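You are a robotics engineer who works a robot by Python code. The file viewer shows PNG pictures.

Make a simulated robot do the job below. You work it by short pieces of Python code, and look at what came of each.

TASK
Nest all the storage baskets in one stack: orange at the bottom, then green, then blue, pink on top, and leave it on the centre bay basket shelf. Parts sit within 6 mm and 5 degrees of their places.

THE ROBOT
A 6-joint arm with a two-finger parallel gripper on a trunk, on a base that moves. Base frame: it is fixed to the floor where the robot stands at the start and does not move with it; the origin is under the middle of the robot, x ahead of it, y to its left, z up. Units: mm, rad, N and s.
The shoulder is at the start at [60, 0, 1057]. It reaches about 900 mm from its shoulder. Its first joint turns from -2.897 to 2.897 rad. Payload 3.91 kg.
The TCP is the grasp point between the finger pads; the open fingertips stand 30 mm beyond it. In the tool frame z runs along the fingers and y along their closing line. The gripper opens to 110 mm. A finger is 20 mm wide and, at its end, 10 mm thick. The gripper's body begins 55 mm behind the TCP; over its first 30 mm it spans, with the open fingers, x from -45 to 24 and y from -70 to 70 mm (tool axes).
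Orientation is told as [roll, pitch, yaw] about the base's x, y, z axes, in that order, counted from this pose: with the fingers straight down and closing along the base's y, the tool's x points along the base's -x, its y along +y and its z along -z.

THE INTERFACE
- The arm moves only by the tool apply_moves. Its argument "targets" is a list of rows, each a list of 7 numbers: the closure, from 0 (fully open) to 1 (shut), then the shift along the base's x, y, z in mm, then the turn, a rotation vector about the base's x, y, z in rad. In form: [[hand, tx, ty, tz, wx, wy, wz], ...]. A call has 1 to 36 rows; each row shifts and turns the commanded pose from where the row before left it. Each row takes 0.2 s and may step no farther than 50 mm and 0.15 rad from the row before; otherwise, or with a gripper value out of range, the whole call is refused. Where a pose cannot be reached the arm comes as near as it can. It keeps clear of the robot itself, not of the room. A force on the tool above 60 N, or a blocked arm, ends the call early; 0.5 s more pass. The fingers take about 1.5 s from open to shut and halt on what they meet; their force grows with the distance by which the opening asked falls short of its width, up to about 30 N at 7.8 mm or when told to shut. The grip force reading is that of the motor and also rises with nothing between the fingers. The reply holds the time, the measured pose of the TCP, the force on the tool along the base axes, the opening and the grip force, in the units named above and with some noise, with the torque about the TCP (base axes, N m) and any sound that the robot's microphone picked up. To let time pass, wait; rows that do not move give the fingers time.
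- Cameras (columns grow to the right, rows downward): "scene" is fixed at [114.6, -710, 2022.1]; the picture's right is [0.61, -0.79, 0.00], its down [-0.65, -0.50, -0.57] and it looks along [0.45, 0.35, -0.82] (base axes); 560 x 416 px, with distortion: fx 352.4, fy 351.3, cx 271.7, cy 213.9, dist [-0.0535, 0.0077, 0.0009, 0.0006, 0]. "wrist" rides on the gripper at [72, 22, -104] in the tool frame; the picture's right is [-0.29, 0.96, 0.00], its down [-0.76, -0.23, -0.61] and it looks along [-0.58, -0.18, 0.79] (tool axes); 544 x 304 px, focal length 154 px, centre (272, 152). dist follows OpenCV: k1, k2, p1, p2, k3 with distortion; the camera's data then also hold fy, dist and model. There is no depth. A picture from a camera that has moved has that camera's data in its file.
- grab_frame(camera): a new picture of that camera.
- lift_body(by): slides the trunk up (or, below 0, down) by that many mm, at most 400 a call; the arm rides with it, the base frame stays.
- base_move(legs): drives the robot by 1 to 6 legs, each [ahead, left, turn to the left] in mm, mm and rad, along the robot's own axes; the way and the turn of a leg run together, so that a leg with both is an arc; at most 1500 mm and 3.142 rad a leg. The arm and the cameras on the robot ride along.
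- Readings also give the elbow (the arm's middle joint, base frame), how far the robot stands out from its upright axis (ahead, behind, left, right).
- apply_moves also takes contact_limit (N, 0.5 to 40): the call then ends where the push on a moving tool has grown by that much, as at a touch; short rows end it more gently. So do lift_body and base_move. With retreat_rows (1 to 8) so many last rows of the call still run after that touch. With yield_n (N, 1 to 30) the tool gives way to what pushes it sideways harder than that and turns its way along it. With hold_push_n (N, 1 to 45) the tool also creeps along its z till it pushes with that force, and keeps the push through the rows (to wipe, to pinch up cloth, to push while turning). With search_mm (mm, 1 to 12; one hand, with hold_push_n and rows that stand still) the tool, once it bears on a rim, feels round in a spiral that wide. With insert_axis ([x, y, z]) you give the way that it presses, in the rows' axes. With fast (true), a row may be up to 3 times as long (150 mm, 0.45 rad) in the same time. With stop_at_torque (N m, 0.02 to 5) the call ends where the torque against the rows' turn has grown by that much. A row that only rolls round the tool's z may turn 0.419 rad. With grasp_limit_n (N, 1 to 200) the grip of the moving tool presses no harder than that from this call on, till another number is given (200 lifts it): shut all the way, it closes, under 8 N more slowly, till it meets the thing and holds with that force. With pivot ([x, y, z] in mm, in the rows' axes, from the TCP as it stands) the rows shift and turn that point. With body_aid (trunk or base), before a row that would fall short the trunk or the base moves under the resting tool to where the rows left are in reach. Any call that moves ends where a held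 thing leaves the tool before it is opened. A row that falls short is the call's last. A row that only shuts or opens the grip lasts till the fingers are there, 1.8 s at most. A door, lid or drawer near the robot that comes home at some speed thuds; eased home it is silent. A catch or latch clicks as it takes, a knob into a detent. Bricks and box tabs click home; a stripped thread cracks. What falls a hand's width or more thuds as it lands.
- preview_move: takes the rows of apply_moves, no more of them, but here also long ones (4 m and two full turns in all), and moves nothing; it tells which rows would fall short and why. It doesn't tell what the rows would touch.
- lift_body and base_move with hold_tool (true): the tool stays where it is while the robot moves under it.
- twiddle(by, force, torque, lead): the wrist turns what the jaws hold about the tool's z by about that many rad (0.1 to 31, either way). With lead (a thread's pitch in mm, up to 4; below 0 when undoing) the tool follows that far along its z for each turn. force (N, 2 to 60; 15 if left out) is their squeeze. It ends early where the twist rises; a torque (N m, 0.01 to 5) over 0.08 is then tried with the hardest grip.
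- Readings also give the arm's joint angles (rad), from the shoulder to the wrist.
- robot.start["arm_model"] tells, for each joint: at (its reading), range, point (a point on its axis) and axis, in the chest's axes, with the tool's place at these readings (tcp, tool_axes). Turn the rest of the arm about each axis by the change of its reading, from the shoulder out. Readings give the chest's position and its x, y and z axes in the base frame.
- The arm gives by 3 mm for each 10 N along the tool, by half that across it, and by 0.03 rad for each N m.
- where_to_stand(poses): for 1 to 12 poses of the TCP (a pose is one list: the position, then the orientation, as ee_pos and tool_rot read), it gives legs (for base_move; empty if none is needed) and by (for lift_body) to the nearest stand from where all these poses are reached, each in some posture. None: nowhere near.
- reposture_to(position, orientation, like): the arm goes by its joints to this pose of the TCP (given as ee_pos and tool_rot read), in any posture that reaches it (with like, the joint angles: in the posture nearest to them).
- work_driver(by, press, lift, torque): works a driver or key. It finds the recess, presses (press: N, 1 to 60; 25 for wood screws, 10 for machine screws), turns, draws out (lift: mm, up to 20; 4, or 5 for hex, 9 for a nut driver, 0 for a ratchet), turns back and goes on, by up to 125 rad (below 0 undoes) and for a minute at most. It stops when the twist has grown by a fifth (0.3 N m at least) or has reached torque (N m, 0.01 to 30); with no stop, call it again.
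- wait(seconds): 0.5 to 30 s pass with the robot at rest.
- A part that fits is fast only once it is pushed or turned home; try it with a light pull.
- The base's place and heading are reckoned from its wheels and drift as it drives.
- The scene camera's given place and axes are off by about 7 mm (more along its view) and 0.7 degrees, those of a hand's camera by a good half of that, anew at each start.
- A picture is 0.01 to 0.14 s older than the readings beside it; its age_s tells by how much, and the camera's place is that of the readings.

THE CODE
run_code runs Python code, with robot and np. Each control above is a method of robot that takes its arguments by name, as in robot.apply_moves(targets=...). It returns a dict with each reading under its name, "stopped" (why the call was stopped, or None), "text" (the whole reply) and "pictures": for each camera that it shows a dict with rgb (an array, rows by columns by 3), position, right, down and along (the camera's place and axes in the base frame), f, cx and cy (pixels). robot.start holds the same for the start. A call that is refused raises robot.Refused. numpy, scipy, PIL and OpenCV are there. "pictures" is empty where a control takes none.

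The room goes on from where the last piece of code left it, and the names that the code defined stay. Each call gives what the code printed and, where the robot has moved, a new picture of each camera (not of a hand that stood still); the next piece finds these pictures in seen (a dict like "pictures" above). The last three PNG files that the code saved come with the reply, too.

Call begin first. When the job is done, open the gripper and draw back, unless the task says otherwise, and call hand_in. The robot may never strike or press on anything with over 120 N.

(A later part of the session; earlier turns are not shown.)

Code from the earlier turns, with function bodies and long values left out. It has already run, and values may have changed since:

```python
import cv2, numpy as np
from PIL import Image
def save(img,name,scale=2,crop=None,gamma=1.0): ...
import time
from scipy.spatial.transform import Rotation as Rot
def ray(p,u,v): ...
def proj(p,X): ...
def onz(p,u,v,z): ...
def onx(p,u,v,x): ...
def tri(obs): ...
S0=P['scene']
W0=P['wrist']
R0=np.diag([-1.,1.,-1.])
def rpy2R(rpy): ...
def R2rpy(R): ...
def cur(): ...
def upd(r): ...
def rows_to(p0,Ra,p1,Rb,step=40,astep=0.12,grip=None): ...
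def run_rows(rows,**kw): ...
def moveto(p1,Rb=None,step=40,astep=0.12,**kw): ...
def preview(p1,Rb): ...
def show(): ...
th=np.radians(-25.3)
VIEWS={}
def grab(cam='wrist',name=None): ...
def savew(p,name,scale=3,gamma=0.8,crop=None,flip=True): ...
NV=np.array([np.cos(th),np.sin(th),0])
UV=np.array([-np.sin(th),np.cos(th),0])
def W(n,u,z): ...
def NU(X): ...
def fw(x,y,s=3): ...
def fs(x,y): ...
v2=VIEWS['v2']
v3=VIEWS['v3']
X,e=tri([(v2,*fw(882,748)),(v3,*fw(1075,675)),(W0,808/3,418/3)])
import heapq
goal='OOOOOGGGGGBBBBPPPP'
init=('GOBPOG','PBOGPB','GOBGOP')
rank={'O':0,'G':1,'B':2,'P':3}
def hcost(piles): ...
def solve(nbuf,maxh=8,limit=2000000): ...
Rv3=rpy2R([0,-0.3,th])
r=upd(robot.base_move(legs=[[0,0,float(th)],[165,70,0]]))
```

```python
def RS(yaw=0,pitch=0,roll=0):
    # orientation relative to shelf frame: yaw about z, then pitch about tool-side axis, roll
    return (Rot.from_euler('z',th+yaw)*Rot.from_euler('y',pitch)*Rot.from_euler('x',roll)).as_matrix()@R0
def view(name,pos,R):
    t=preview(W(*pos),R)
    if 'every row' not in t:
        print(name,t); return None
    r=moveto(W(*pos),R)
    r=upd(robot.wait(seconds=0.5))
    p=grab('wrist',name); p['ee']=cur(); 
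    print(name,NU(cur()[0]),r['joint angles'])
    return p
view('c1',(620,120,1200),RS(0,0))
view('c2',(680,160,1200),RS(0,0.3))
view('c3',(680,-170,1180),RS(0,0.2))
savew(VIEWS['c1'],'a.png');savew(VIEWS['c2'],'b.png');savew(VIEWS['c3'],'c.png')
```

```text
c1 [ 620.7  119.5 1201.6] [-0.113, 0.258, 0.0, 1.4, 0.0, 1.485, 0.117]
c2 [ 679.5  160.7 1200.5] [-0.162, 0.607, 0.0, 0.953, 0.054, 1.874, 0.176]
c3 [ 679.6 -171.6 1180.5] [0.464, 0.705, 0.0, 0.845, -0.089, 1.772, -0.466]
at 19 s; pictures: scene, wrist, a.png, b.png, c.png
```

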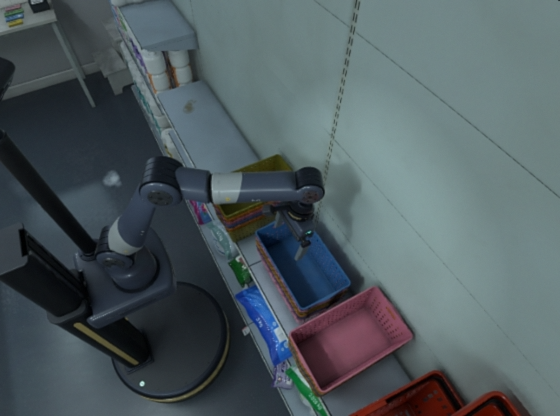

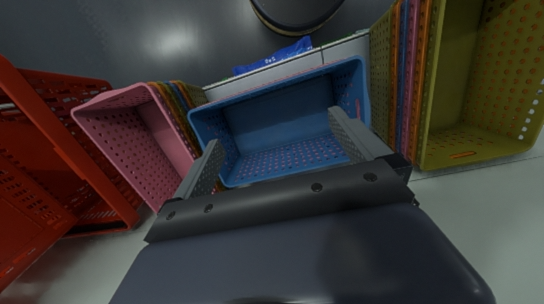

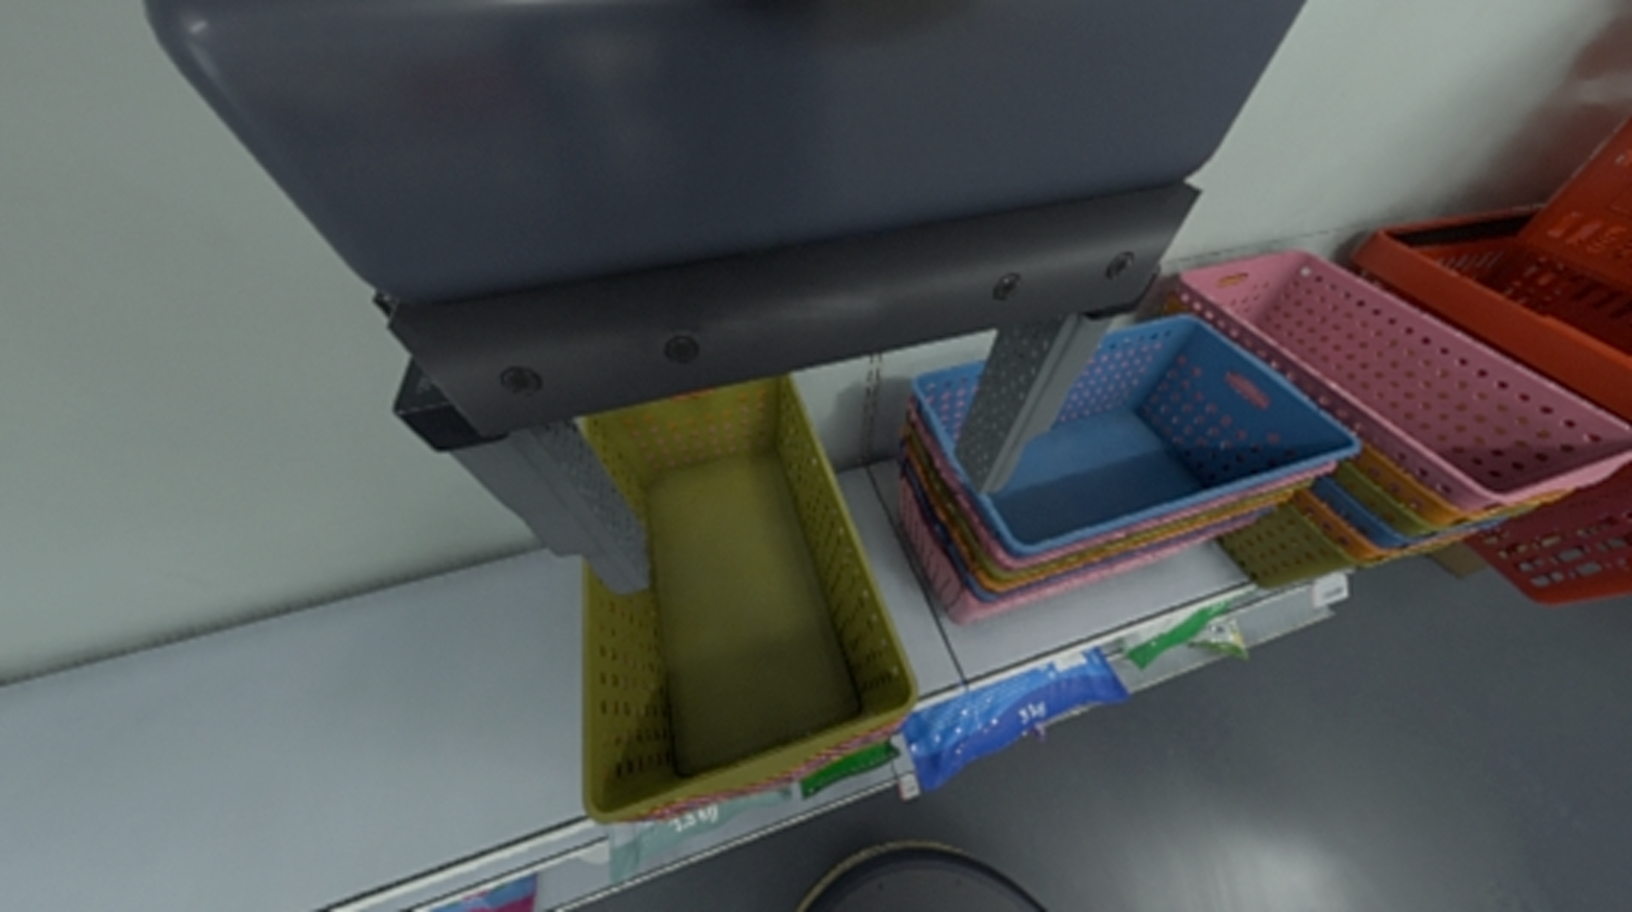

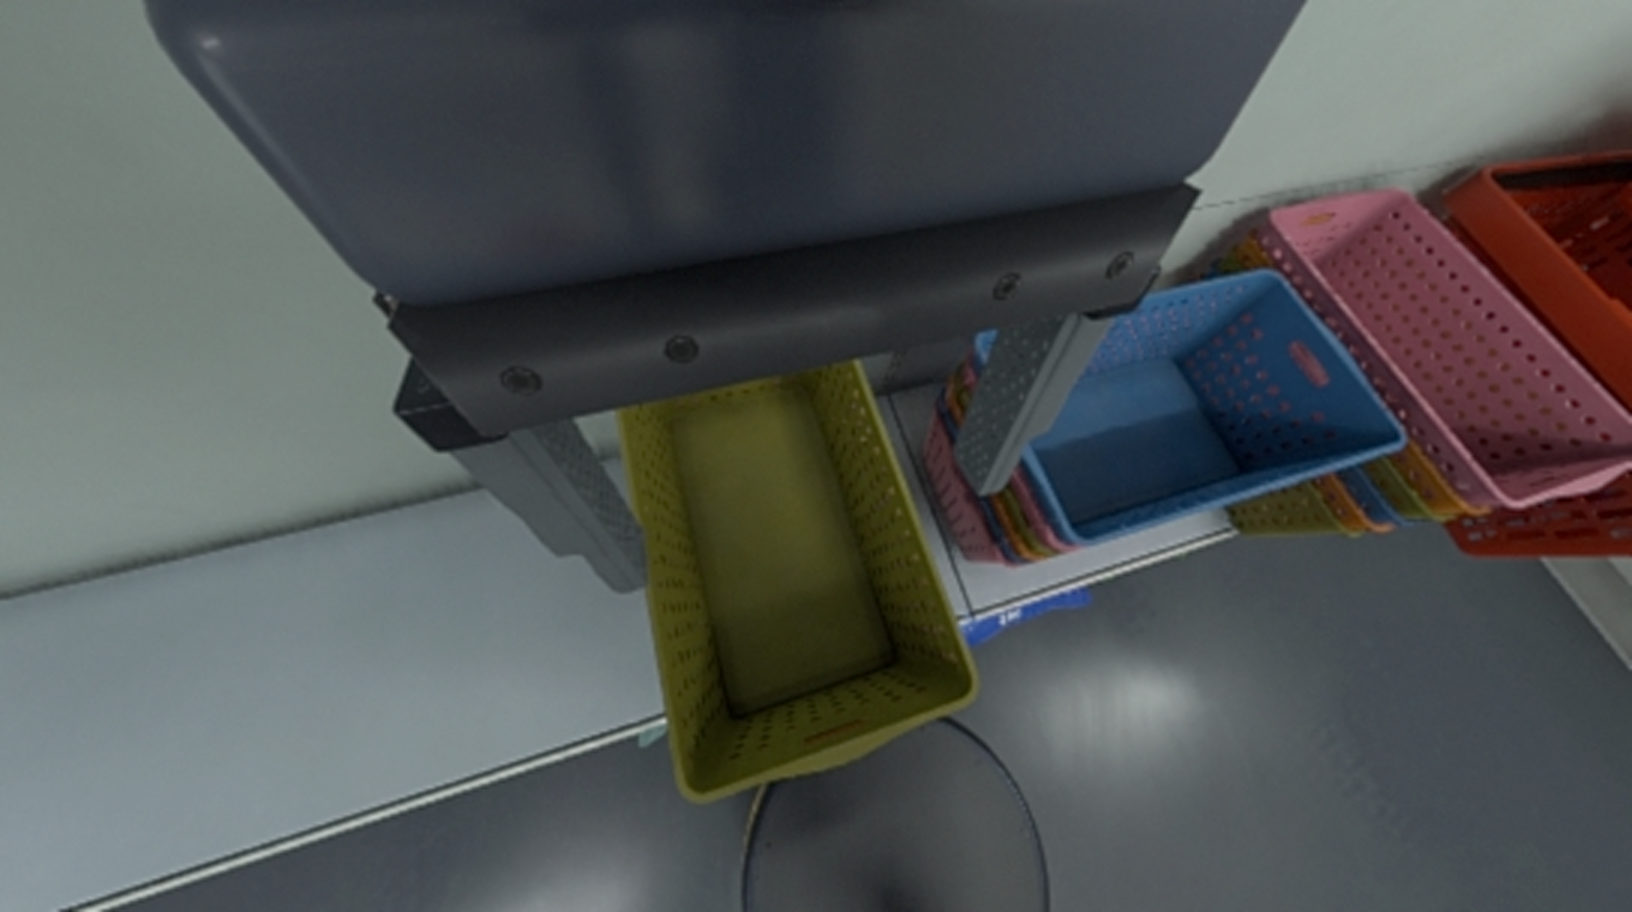

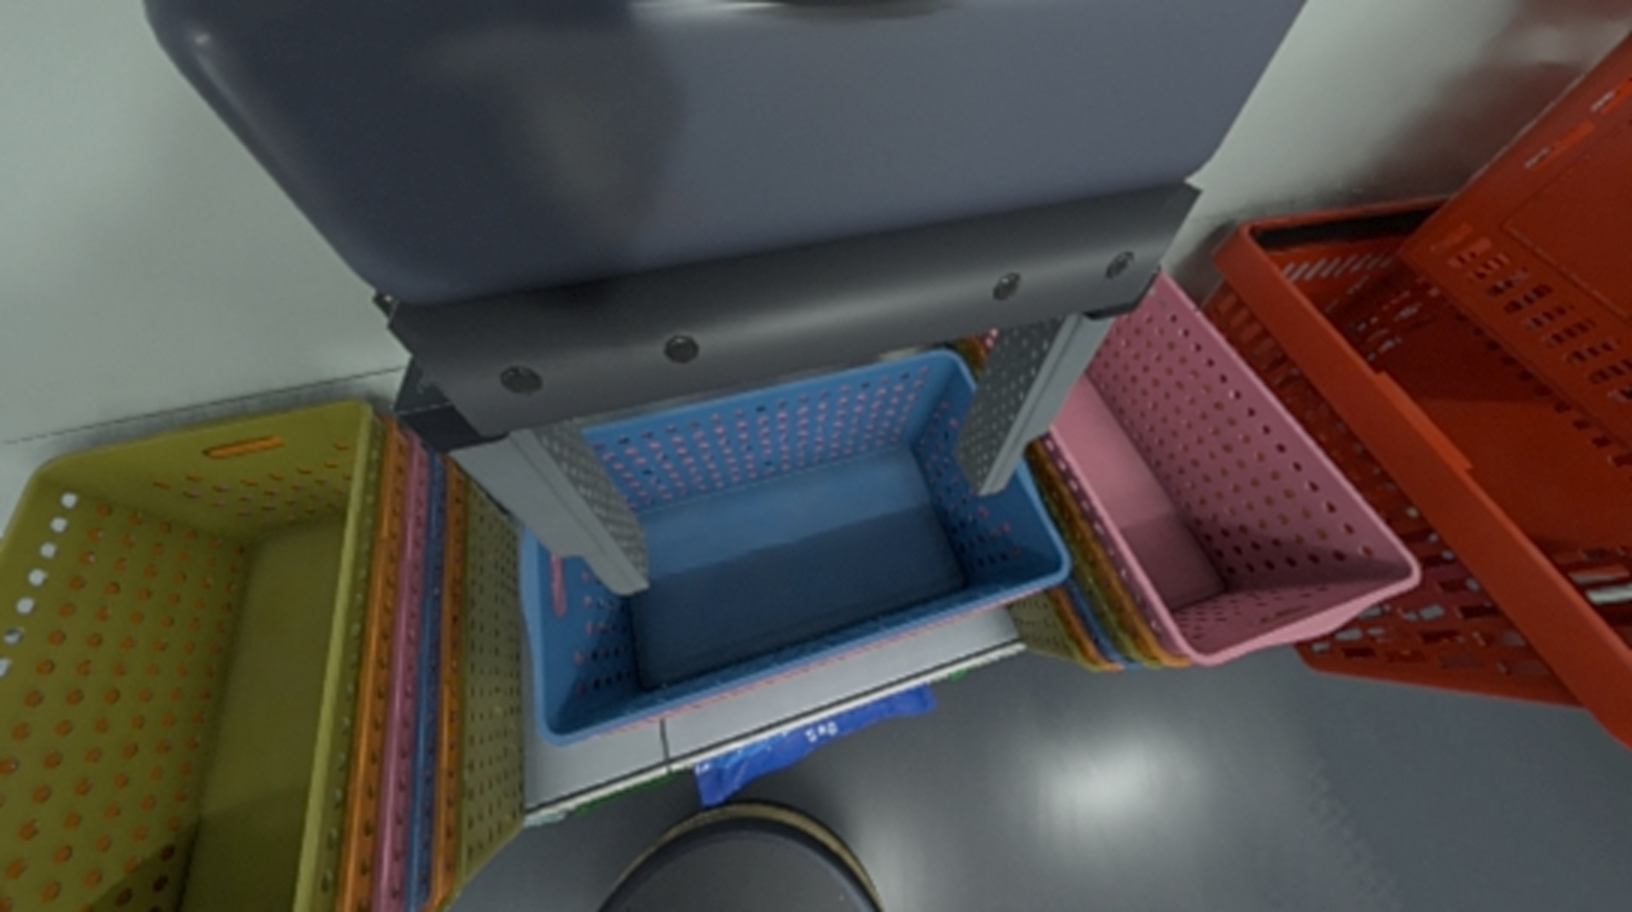

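```python
view('c4',(660,-120,1170),RS(np.pi/2,0,0.2))
view('c5',(660,230,1170),RS(np.pi/2,0,0.2))
view('c6',(600,330,1170),RS(0,0,-0.2))
view('c7',(510,280,1100),RS(0,-0.4))
view('c8',(520,270,930),RS(0,-0.4))
savew(VIEWS['c4'],'a.png');savew(VIEWS['c7'],'b.png');savew(VIEWS['c8'],'c.png')
```

```text
c4 [ 661.3 -121.3 1167.7] [0.391, 0.592, 0.0, 1.058, -0.075, 1.677, -1.958]
c5 [ 658.4  233.  1170.2] [-0.323, 0.553, 0.0, 1.108, 0.065, 1.669, -1.243]
c6 [ 600.2  330.4 1169.7] [-0.67, 0.492, 0.0, 1.197, -0.161, 1.574, 0.682]
c7 [ 510.3  279.5 1101.3] [-0.784, 0.101, 0.0, 1.948, -0.37, 0.845, 0.997]
c8 [520.  270.  928.7] [-0.742, 0.553, 0.0, 2.124, -1.044, 0.311, 1.723]
at 33 s; pictures: scene, wrist, a.png, b.png, c.png
```

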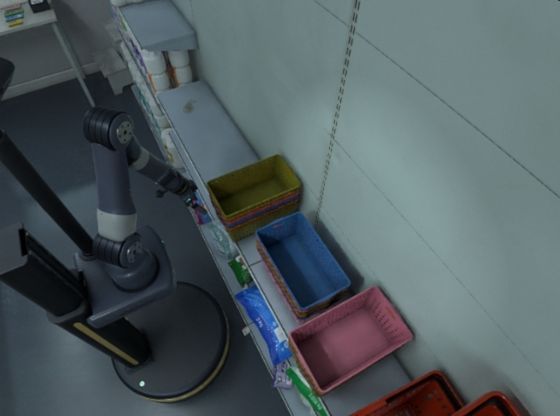

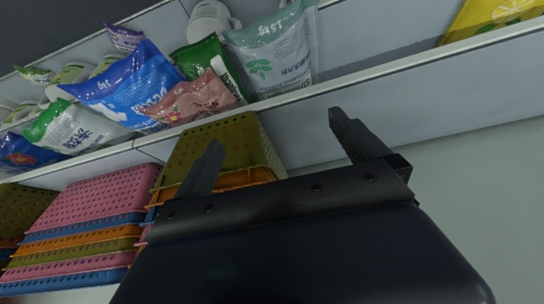

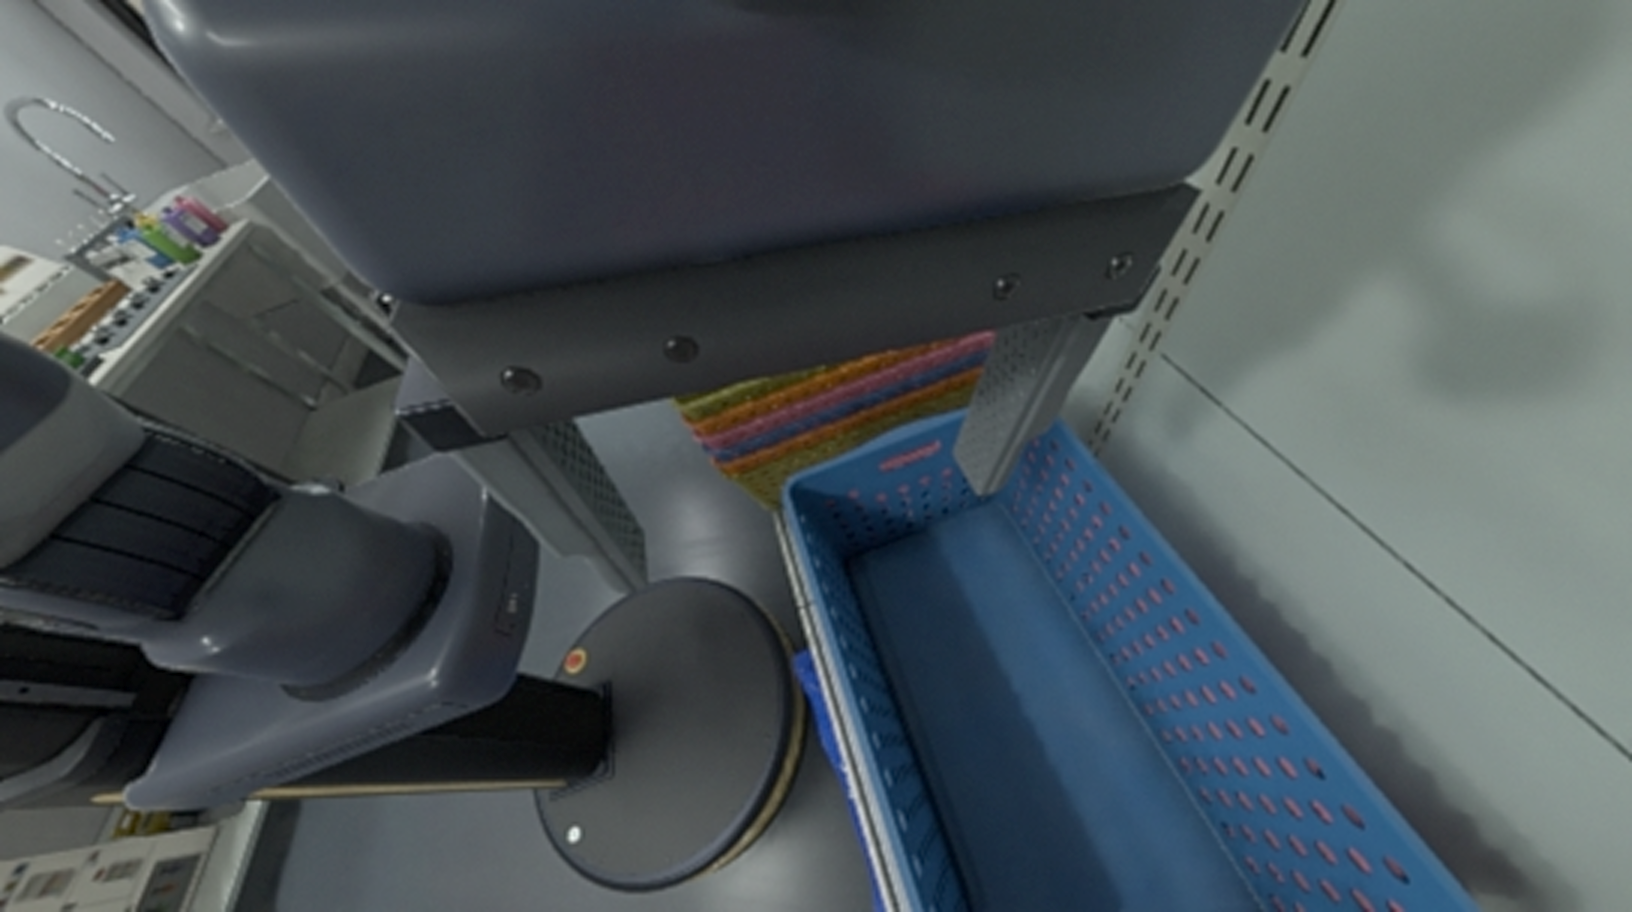

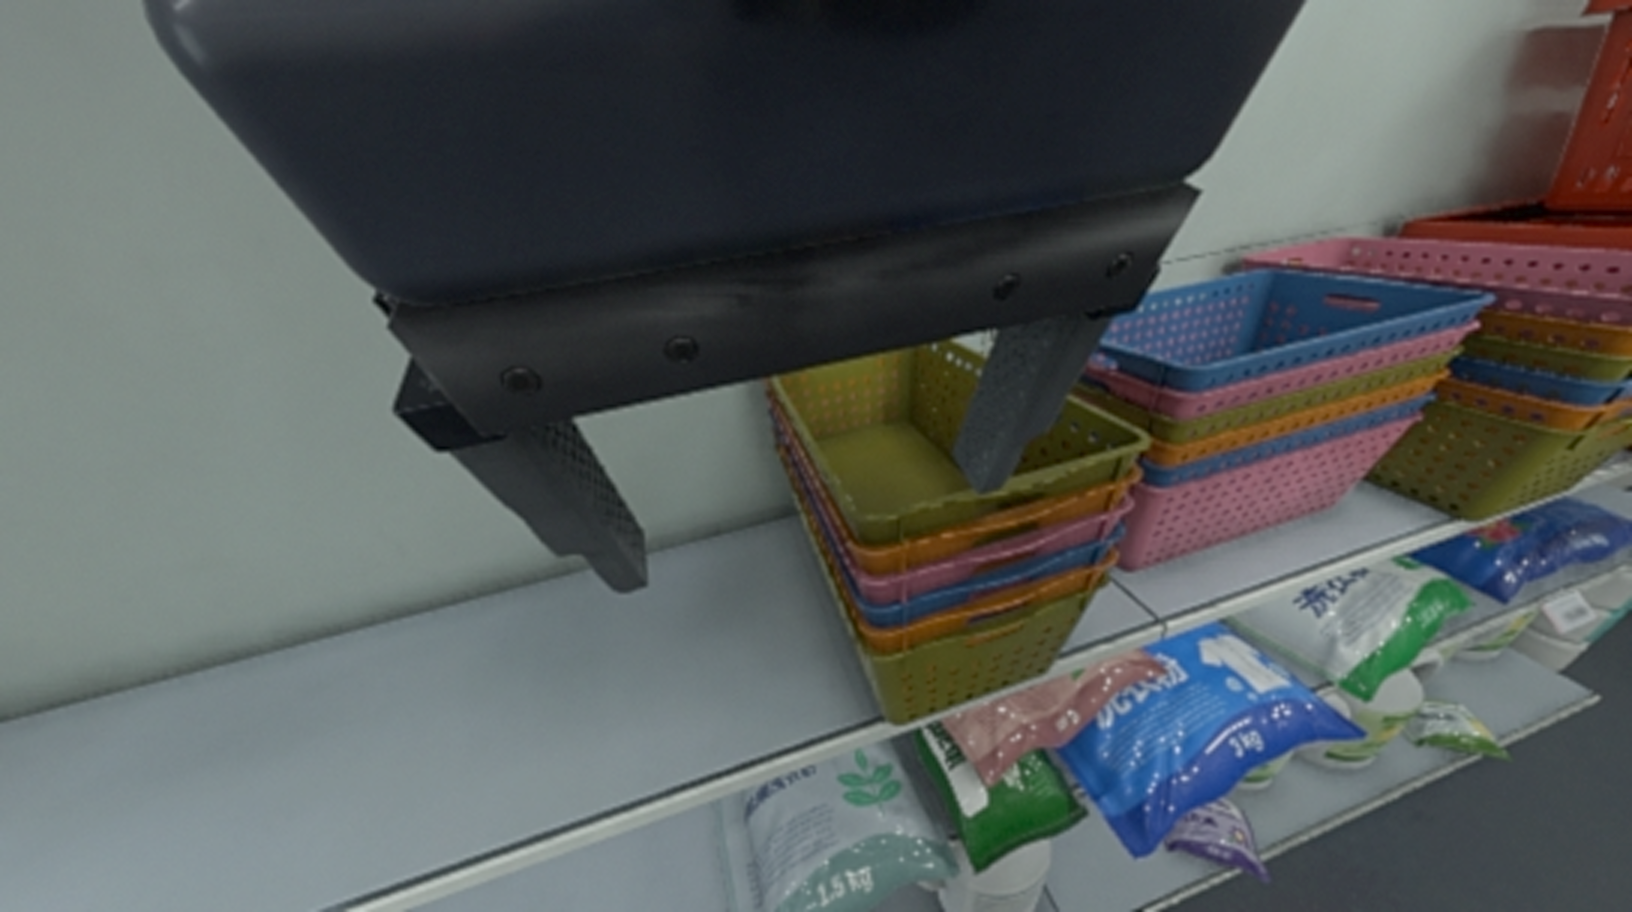

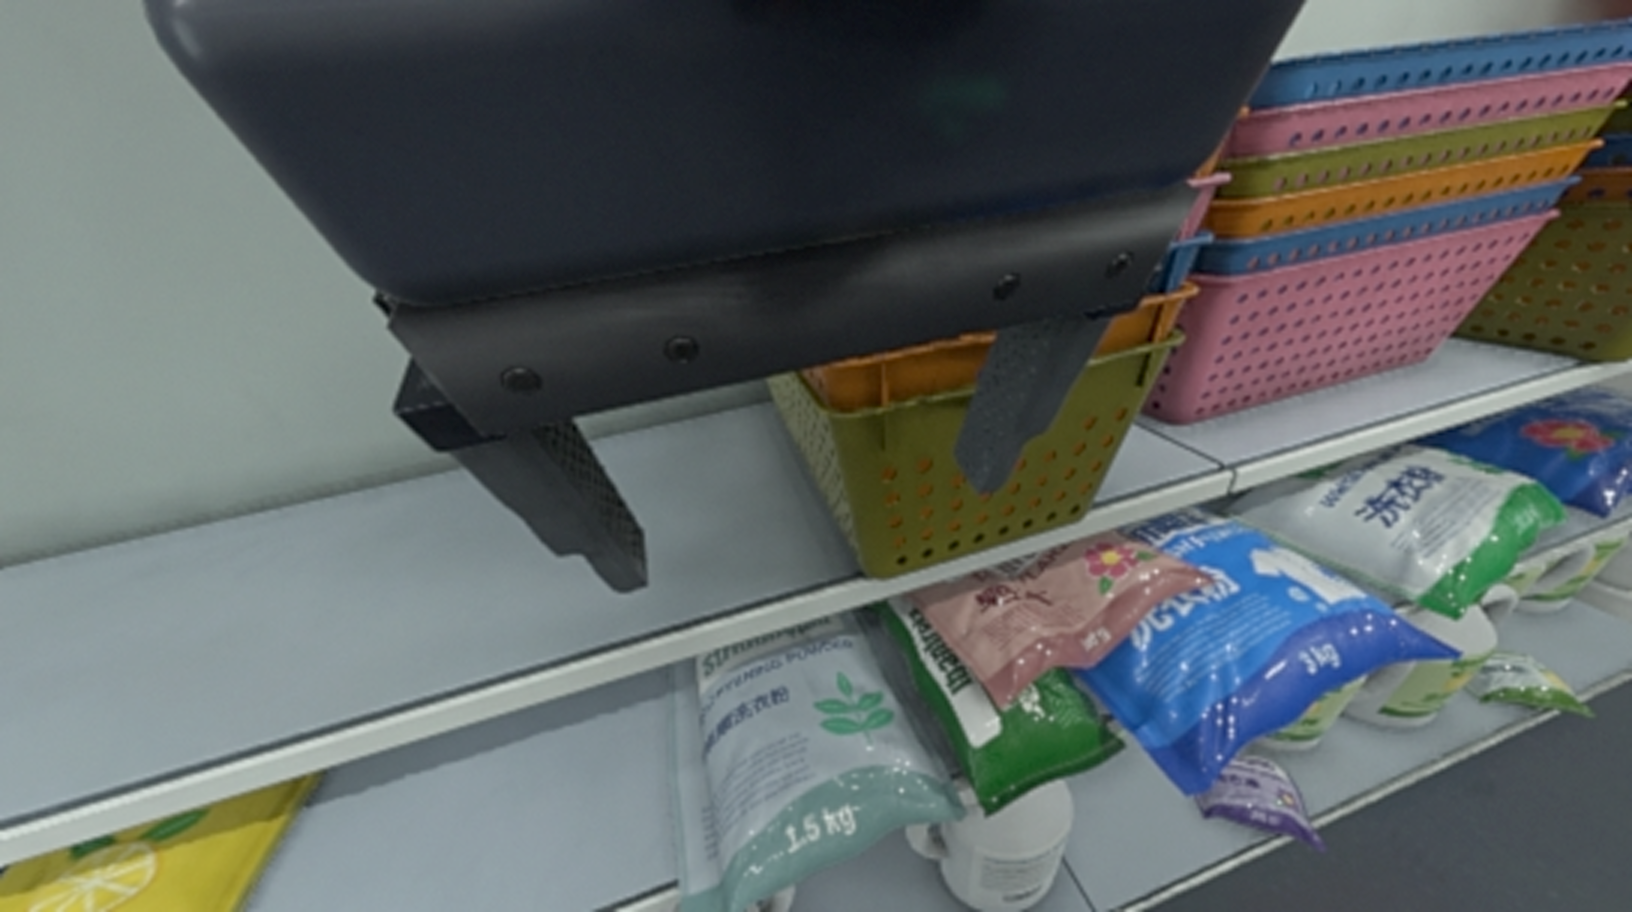

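```python
moveto(W(510,280,1130),RS(0,-0.2))
from scipy.optimize import least_squares
from scipy.ndimage import map_coordinates
MNU=np.stack([NV,UV,[0,0,1.]])   # world->shelf
CAL={'dp':np.zeros(3),'dr':np.zeros(3),'f':154.5,'cx':271.5,'cy':151.5}
def camframe(p,cal=None):
    cal=cal or CAL
    Rc=np.stack([p['right'],p['down'],p['along']],1)
    u,s,vt=np.linalg.svd(Rc); Rc=u@vt
    o=np.array(p['position'])+Rc@cal['dp']
    Rc=Rc@Rot.from_rotvec(cal['dr']).as_matrix()
    return MNU@o, MNU@Rc     # in shelf frame
def pj(p,X,cal=None,fr=None):
    cal=cal or CAL
    o,Rc=fr if fr is not None else camframe(p,cal)
    c=(np.atleast_2d(X)-o)@Rc
    z=np.maximum(c[:,2],1e-3)
    return np.stack([cal['cx']+cal['f']*c[:,0]/z,cal['cy']+cal['f']*c[:,1]/z],1),c[:,2]
# nominal camera in the tool frame
Rt=rpy2R(robot.start['tool_rot'])
pp=VIEWS['c1']
for k in ['c1','c2','c3','c4','c7']:
    pp=VIEWS[k]; pe,Re=pp['ee']
    print(k,Re.T@(pp['position']-pe), np.round(Re.T@pp['right'],3).tolist(),np.round(Re.T@pp['along'],3).tolist())
CT_o=np.array([72,22,-104.]); 
CT_R=np.mean([VIEWS[k]['ee'][1].T@np.stack([VIEWS[k]['right'],VIEWS[k]['down'],VIEWS[k]['along']],1) for k in ['c1','c2','c3','c4','c5','c6','c7','c8']],0)
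CT_o=np.mean([VIEWS[k]['ee'][1].T@(VIEWS[k]['position']-VIEWS[k]['ee'][0]) for k in ['c1','c2','c3','c4','c5','c6','c7','c8']],0)
u_,s_,vt_=np.linalg.svd(CT_R); CT_R=u_@vt_
print(CT_o)
def toolframe_cam(cal=None):
    cal=cal or CAL
    return CT_o+CT_R@cal['dp'], CT_R@Rot.from_rotvec(cal['dr']).as_matrix()
def gmask(width):
    m=np.zeros((304,544),np.uint8)
    body=np.array([(105,304),(143,243),(158,203),(400,150),(416,168),(412,190),(420,203),(492,288),(498,304)],np.int32)
    cv2.fillPoly(m,[body],1)
    for s in (1,-1):
        P3=[(x,s*(width/2+y),z) for x in (-11,11) for y,z in ((0,31),(11,31),(0,-45),(26,-45),(18,0))]
        uv,_=pj(None,np.array(P3,float),fr=toolframe_cam())
        cv2.fillPoly(m,[cv2.convexHull(np.round(uv).astype(np.int32))],1)
    return cv2.dilate(m,np.ones((7,7),np.uint8))>0
im=VIEWS['c2']['rgb'].copy(); m=gmask(110); im[m]=(im[m]*0.6+np.array([100,0,0])).astype(np.uint8)
big=cv2.resize(im,None,fx=3,fy=3,interpolation=cv2.INTER_CUBIC)
for s in (1,-1):
    P3=[(x,s*(55+y),30) for x in (-10,10) for y in (0,10)]
    uv,_=pj(None,np.array(P3,float),fr=toolframe_cam())
    for a in uv: cv2.circle(big,tuple(np.round((a+.5)*3-.5).astype(int)),3,(255,255,0),-1)
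Image.fromarray(big[::-1,::-1]).save('a.png')
```

```text
c1 [  74.5   22.3 -105.8] [-0.29, 0.957, -0.002] [-0.581, -0.174, 0.795]
c2 [  72.9   23.4 -104.2] [-0.293, 0.956, -0.001] [-0.583, -0.177, 0.793]
c3 [  72.4   23.5 -102.8] [-0.29, 0.957, 0.0] [-0.584, -0.177, 0.793]
c4 [  71.    24.9 -104. ] [-0.291, 0.957, 0.002] [-0.582, -0.179, 0.793]
c7 [  71.9   22.9 -104.2] [-0.289, 0.957, -0.0] [-0.581, -0.176, 0.795]
[  72.6   22.8 -104.7]
at 35 s; pictures: scene, wrist, a.png
```

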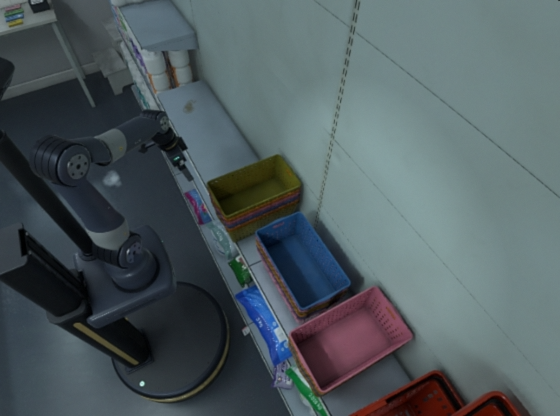

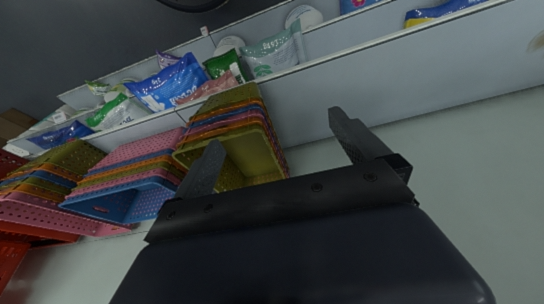

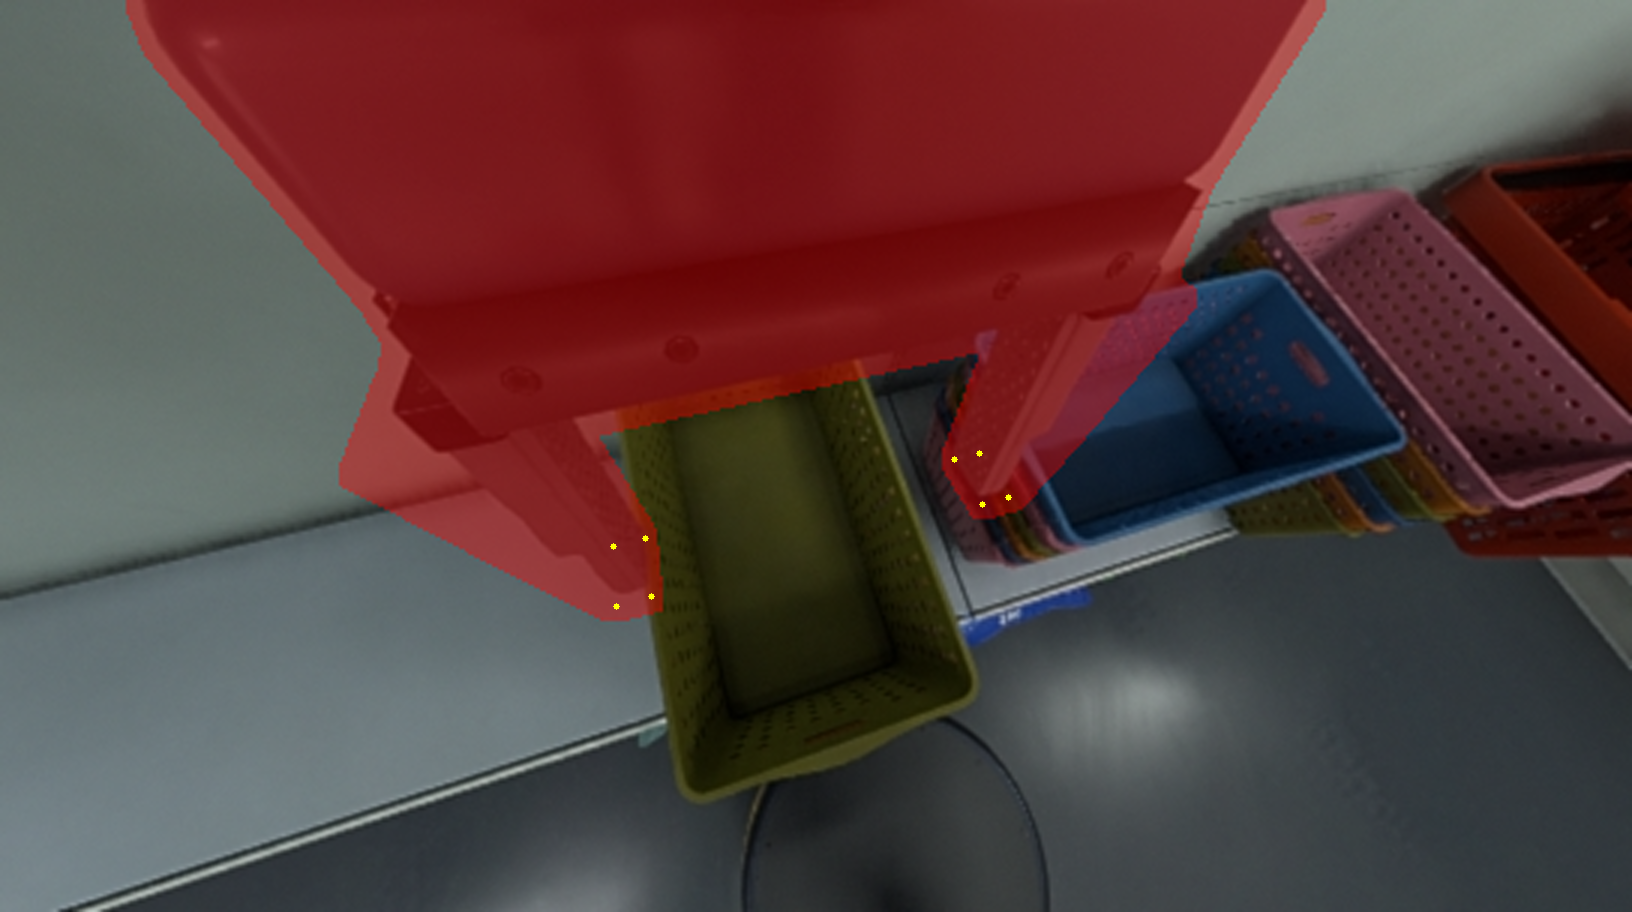

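```python
GEO={'La':151.,'Lb':89.,'rc':15.,'bul':8.,'bh':60.}
def rim_pts(geo=None,dense=1):
    g=geo or GEO; La,Lb,rc=g['La'],g['Lb'],g['rc']
    Pp=[];Nn=[]
    for s in (1,-1):
        for t in np.linspace(-1,1,34*dense): Pp.append((t*(La-rc),s*Lb)); Nn.append((0,s))
        for t in np.linspace(-1,1,22*dense):
            b=t*(Lb-rc); q=min(abs(b)/g['bh'],1)
            Pp.append((s*(La+g['bul']*np.cos(q*np.pi/2)**2),b)); Nn.append((s,0))
        for s2 in (1,-1):
            for a in np.linspace(0.3,np.pi/2-0.3,3*dense):
                Pp.append((s*(La-rc+rc*np.cos(a)),s2*(Lb-rc+rc*np.sin(a)))); Nn.append((s*np.cos(a),s2*np.sin(a)))
    Pp=np.array(Pp);Nn=np.array(Nn,float)
    return np.c_[Pp,np.zeros(len(Pp))],np.c_[Nn,np.zeros(len(Pp))]
def poseR(q):
    # q = n,u,z,yaw[,tilt about long axis, tilt about short axis]
    R=Rot.from_euler('z',q[3])
    if len(q)>4: R=R*Rot.from_rotvec([q[4],q[5],0])
    return R.as_matrix()
def place_pts(q,geo=None,dense=1):
    Pp,Nn=rim_pts(geo,dense); R=poseR(q)
    return Pp@R.T+np.array(q[:3]),Nn@R.T,R[:,2]
def cscore(rgb,c):
    rgb=np.asarray(rgb,float); r,g,b=rgb[...,0],rgb[...,1],rgb[...,2]
    s=r+g+b+25
    if c=='G': v=np.minimum((g-b)/s/0.12,1.3)*np.clip(((g-r)/s+0.085)/0.04,0,1)
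    if c=='O': v=np.minimum((g-b)/s/0.12,1.3)*np.clip(((r-g)/s-0.06)/0.04,0,1)
    if c=='B': v=(b-r)/s/0.17-0.25
    if c=='P': v=np.minimum((r-g)/s/0.10,1.3)*np.clip(((b-g)/s+0.03)/0.03,0,1)
    return np.clip(v,0,1)
def find_edges(p,q,c,rng,width=None,cal=None,geo=None,fr=None,inner=-3):
    X,Nn,up=place_pts(q,geo); fr=fr or camframe(p,cal)
    o=fr[0]
    uv,z=pj(p,X,cal,fr); T=np.cross(up,Nn)
    uv2,_=pj(p,X+T*1.0,cal,fr); uv3,_=pj(p,X+Nn*1.0,cal,fr)
    t=uv2-uv; t/=np.linalg.norm(t,axis=1)[:,None]+1e-9
    n=np.stack([t[:,1],-t[:,0]],1); n*=np.sign(np.sum(n*(uv3-uv),1))[:,None]
    d=o-X; side=np.sum(d*Nn,1)/np.maximum(d@up,1)
    ok=(z>20)&(side<0.02)&(d@up>10)
    if 'mask' not in p: p['mask']=gmask(p.get('width',110))
    ss=np.arange(-rng-3,rng+3.01,0.25)
    G=uv[:,None,:]+ss[None,:,None]*n[:,None,:]
    ok&=(uv[:,0]>3)&(uv[:,0]<540)&(uv[:,1]>3)&(uv[:,1]<300)
    img=p['rgb'].astype(float)
    prof=np.zeros(G.shape[:2]+(3,))
    for k in (-0.7,0,0.7):
        H=G+k*t[:,None,:]
        prof+=np.stack([map_coordinates(img[...,ch],[H[...,1],H[...,0]],order=1,mode='nearest') for ch in range(3)],-1)/3
    mk=map_coordinates(p['mask'].astype(float),[G[...,1],G[...,0]],order=0,mode='constant',cval=1)>0.5
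    cs=cscore(prof,c)
    out=[]
    for i in np.where(ok)[0]:
        idx=np.arange(12,len(ss)-12)
        cum=np.r_[0,np.cumsum(cs[i])]
        ins=(cum[idx-1]-cum[idx-9])/8; outs=(cum[idx+12]-cum[idx+3])/9
        sc=ins-outs-0.15*np.abs(ss[idx])/max(rng,3)
        sc[mk[i][idx]|mk[i][idx-6]|mk[i][idx+6]]=-1
        j=np.argmax(sc)
        if sc[j]<0.45: continue
        j=idx[j]
        # refine: strongest RGB change towards the outside colour
        a=prof[i,j-8:j-4].mean(0); b=prof[i,j+5:j+10].mean(0); dv=b-a
        if np.linalg.norm(dv)<12: continue
        s1=(prof[i,j-8:j+9]-a)@dv/(dv@dv)
        cr=np.where((s1[:-1]<0.5)&(s1[1:]>=0.5))[0]
        if len(cr)==0: continue
        k=cr[np.argmin(np.abs(cr-8))]
        s=ss[j-8+k]+0.25*(0.5-s1[k])/(s1[k+1]-s1[k])
        out.append((i,*(uv[i]+s*n[i]),*n[i]))
    return np.array(out).reshape(-1,5)
def edge_res(p,q,E,cal=None,geo=None,fr=None):
    X,_,_=place_pts(q,geo); uv,_=pj(p,X[E[:,0].astype(int)],cal,fr)
    return np.sum((uv-E[:,1:3])*E[:,3:5],1)
def overlay(p,qs,name,Es=(),cal=None,scale=3,gamma=0.75,crop=None,ret=False):
    big=cv2.resize(p['rgb'],None,fx=scale,fy=scale,interpolation=cv2.INTER_CUBIC); big=(255*(big/255.)**gamma).astype(np.uint8)
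    for q in qs:
        X,_,_=place_pts(q); uv,z=pj(p,X,cal)
        for a,zz in zip(uv,z):
            if zz>10 and abs(a).max()<2000: cv2.circle(big,tuple(np.round((a+.5)*scale-.5).astype(int).tolist()),1,(255,255,255),-1)
    for E in Es:
        for e in E: cv2.circle(big,tuple(np.round((e[1:3]+.5)*scale-.5).astype(int).tolist()),1,(255,0,0),-1)
    if crop: big=big[crop[1]*scale:crop[3]*scale,crop[0]*scale:crop[2]*scale]
    big=np.ascontiguousarray(big[::-1,::-1])
    if ret: return big
    Image.fromarray(big).save(name)
Q={'A':[726,162,1026,0.],'B':[724,-175,1026,np.pi/2],'C':[724,-456,1026,0.]}; COL={'A':'G','B':'B','C':'P'}
names=['c1','c2','c3','c4','c5','c6','c7']
def unpack(x):
    Qs={k:list(x[4*i:4*i+4]) for i,k in enumerate('ABC')}
    geo=dict(zip(['La','Lb','rc','bul','bh'],x[12:17]))
    cal=dict(CAL); cal['dp']=x[17:20]; cal['dr']=x[20:23]*1e-3
    return Qs,geo,cal,x[23:].reshape(-1,6)
x=np.r_[np.ravel([Q[k] for k in 'ABC']),[GEO[k] for k in ['La','Lb','rc','bul','bh']],np.zeros(6),np.zeros(6*len(names))]
def frv(nm,cal,d):
    o,Rc=camframe(VIEWS[nm],cal); return o+d[:3],Rc@Rot.from_rotvec(d[3:]*1e-3).as_matrix()
for rng in (8,5,3,2):
    Qs,geo,cal,D=unpack(x)
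    EE={(nm,k):find_edges(VIEWS[nm],Qs[k],COL[k],rng,cal=cal,geo=geo,fr=frv(nm,cal,D[i])) for i,nm in enumerate(names) for k in 'ABC'}
    def res(x):
        Qs,geo,cal,D=unpack(x); rr=[]
        for i,nm in enumerate(names):
            fr=frv(nm,cal,D[i])
            for k in 'ABC':
                if len(EE[nm,k]):
                    e=edge_res(VIEWS[nm],Qs[k],EE[nm,k],cal,geo,fr)/0.5
                    rr.append(np.sign(e)*np.sqrt(2*np.log1p(e*e/2)))
        rr+=[x[17:20]/3,x[20:23]/5,(D[:,:3]/0.7).ravel(),(D[:,3:]/2).ravel()]
        return np.concatenate(rr)
    s=least_squares(res,x,x_scale='jac',max_nfev=15); x=s.x
    print(rng,len(s.fun),np.sqrt(np.mean(s.fun**2)))
Qs,geo,cal,D=unpack(x)
np.set_printoptions(precision=3)
print({k:np.array(v) for k,v in Qs.items()},geo,cal,D,sep='\n')
print(np.sqrt(np.diag(np.linalg.inv(s.jac.T@s.jac)))[:23])
GEO.update(geo)
for nm,f in (('c1','a.png'),('c3','b.png'),('c5','c.png')):
    overlay(VIEWS[nm],list(Qs.values()),f,[EE[nm,k] for k in 'ABC'],cal)
```

```text
8 856 0.73463518107038
5 853 0.6458705826257971
3 847 0.6116199902425277
2 846 0.5801386815605922
{'A': array([ 723.645,  164.513, 1023.545,    0.006]), 'B': array([ 723.338, -176.444, 1023.112,    1.572]), 'C': array([ 721.86 , -461.606, 1021.74 ,   -0.004])}
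{'La': np.float64(155.82188038899469), 'Lb': np.float64(90.63605620150022), 'rc': np.float64(16.841601467696595), 'bul': np.float64(5.0125815170758665), 'bh': np.float64(55.00671415317951)}
{'dp': array([-1.809, -2.462, -3.507]), 'dr': array([-0.004,  0.009,  0.006]), 'f': 154.5, 'cx': 271.5, 'cy': 151.5}
[[ 0.814  0.048 -0.2   -0.286  0.537  1.133]
 [ 0.253 -0.93  -0.107  1.042  1.451 -1.714]
 [-0.704  0.281  0.632  0.186 -1.511  0.048]
 [ 0.411  0.073 -0.369 -0.792 -0.488  0.025]
 [-0.322 -0.059  0.516  0.259 -0.348  0.261]
 [-0.36   0.328 -0.246 -0.102  1.107 -0.278]
 [-0.091  0.259 -0.226 -0.879  0.732  1.479]]
[0.685 0.614 1.799 0.002 0.829 0.801 1.911 0.002 1.19  2.007 2.095 0.004 0.473 0.254 0.516 0.199 2.449 0.634 1.274 1.601 1.366 1.529 1.771]
at 35 s; pictures: a.png, b.png, c.png
```

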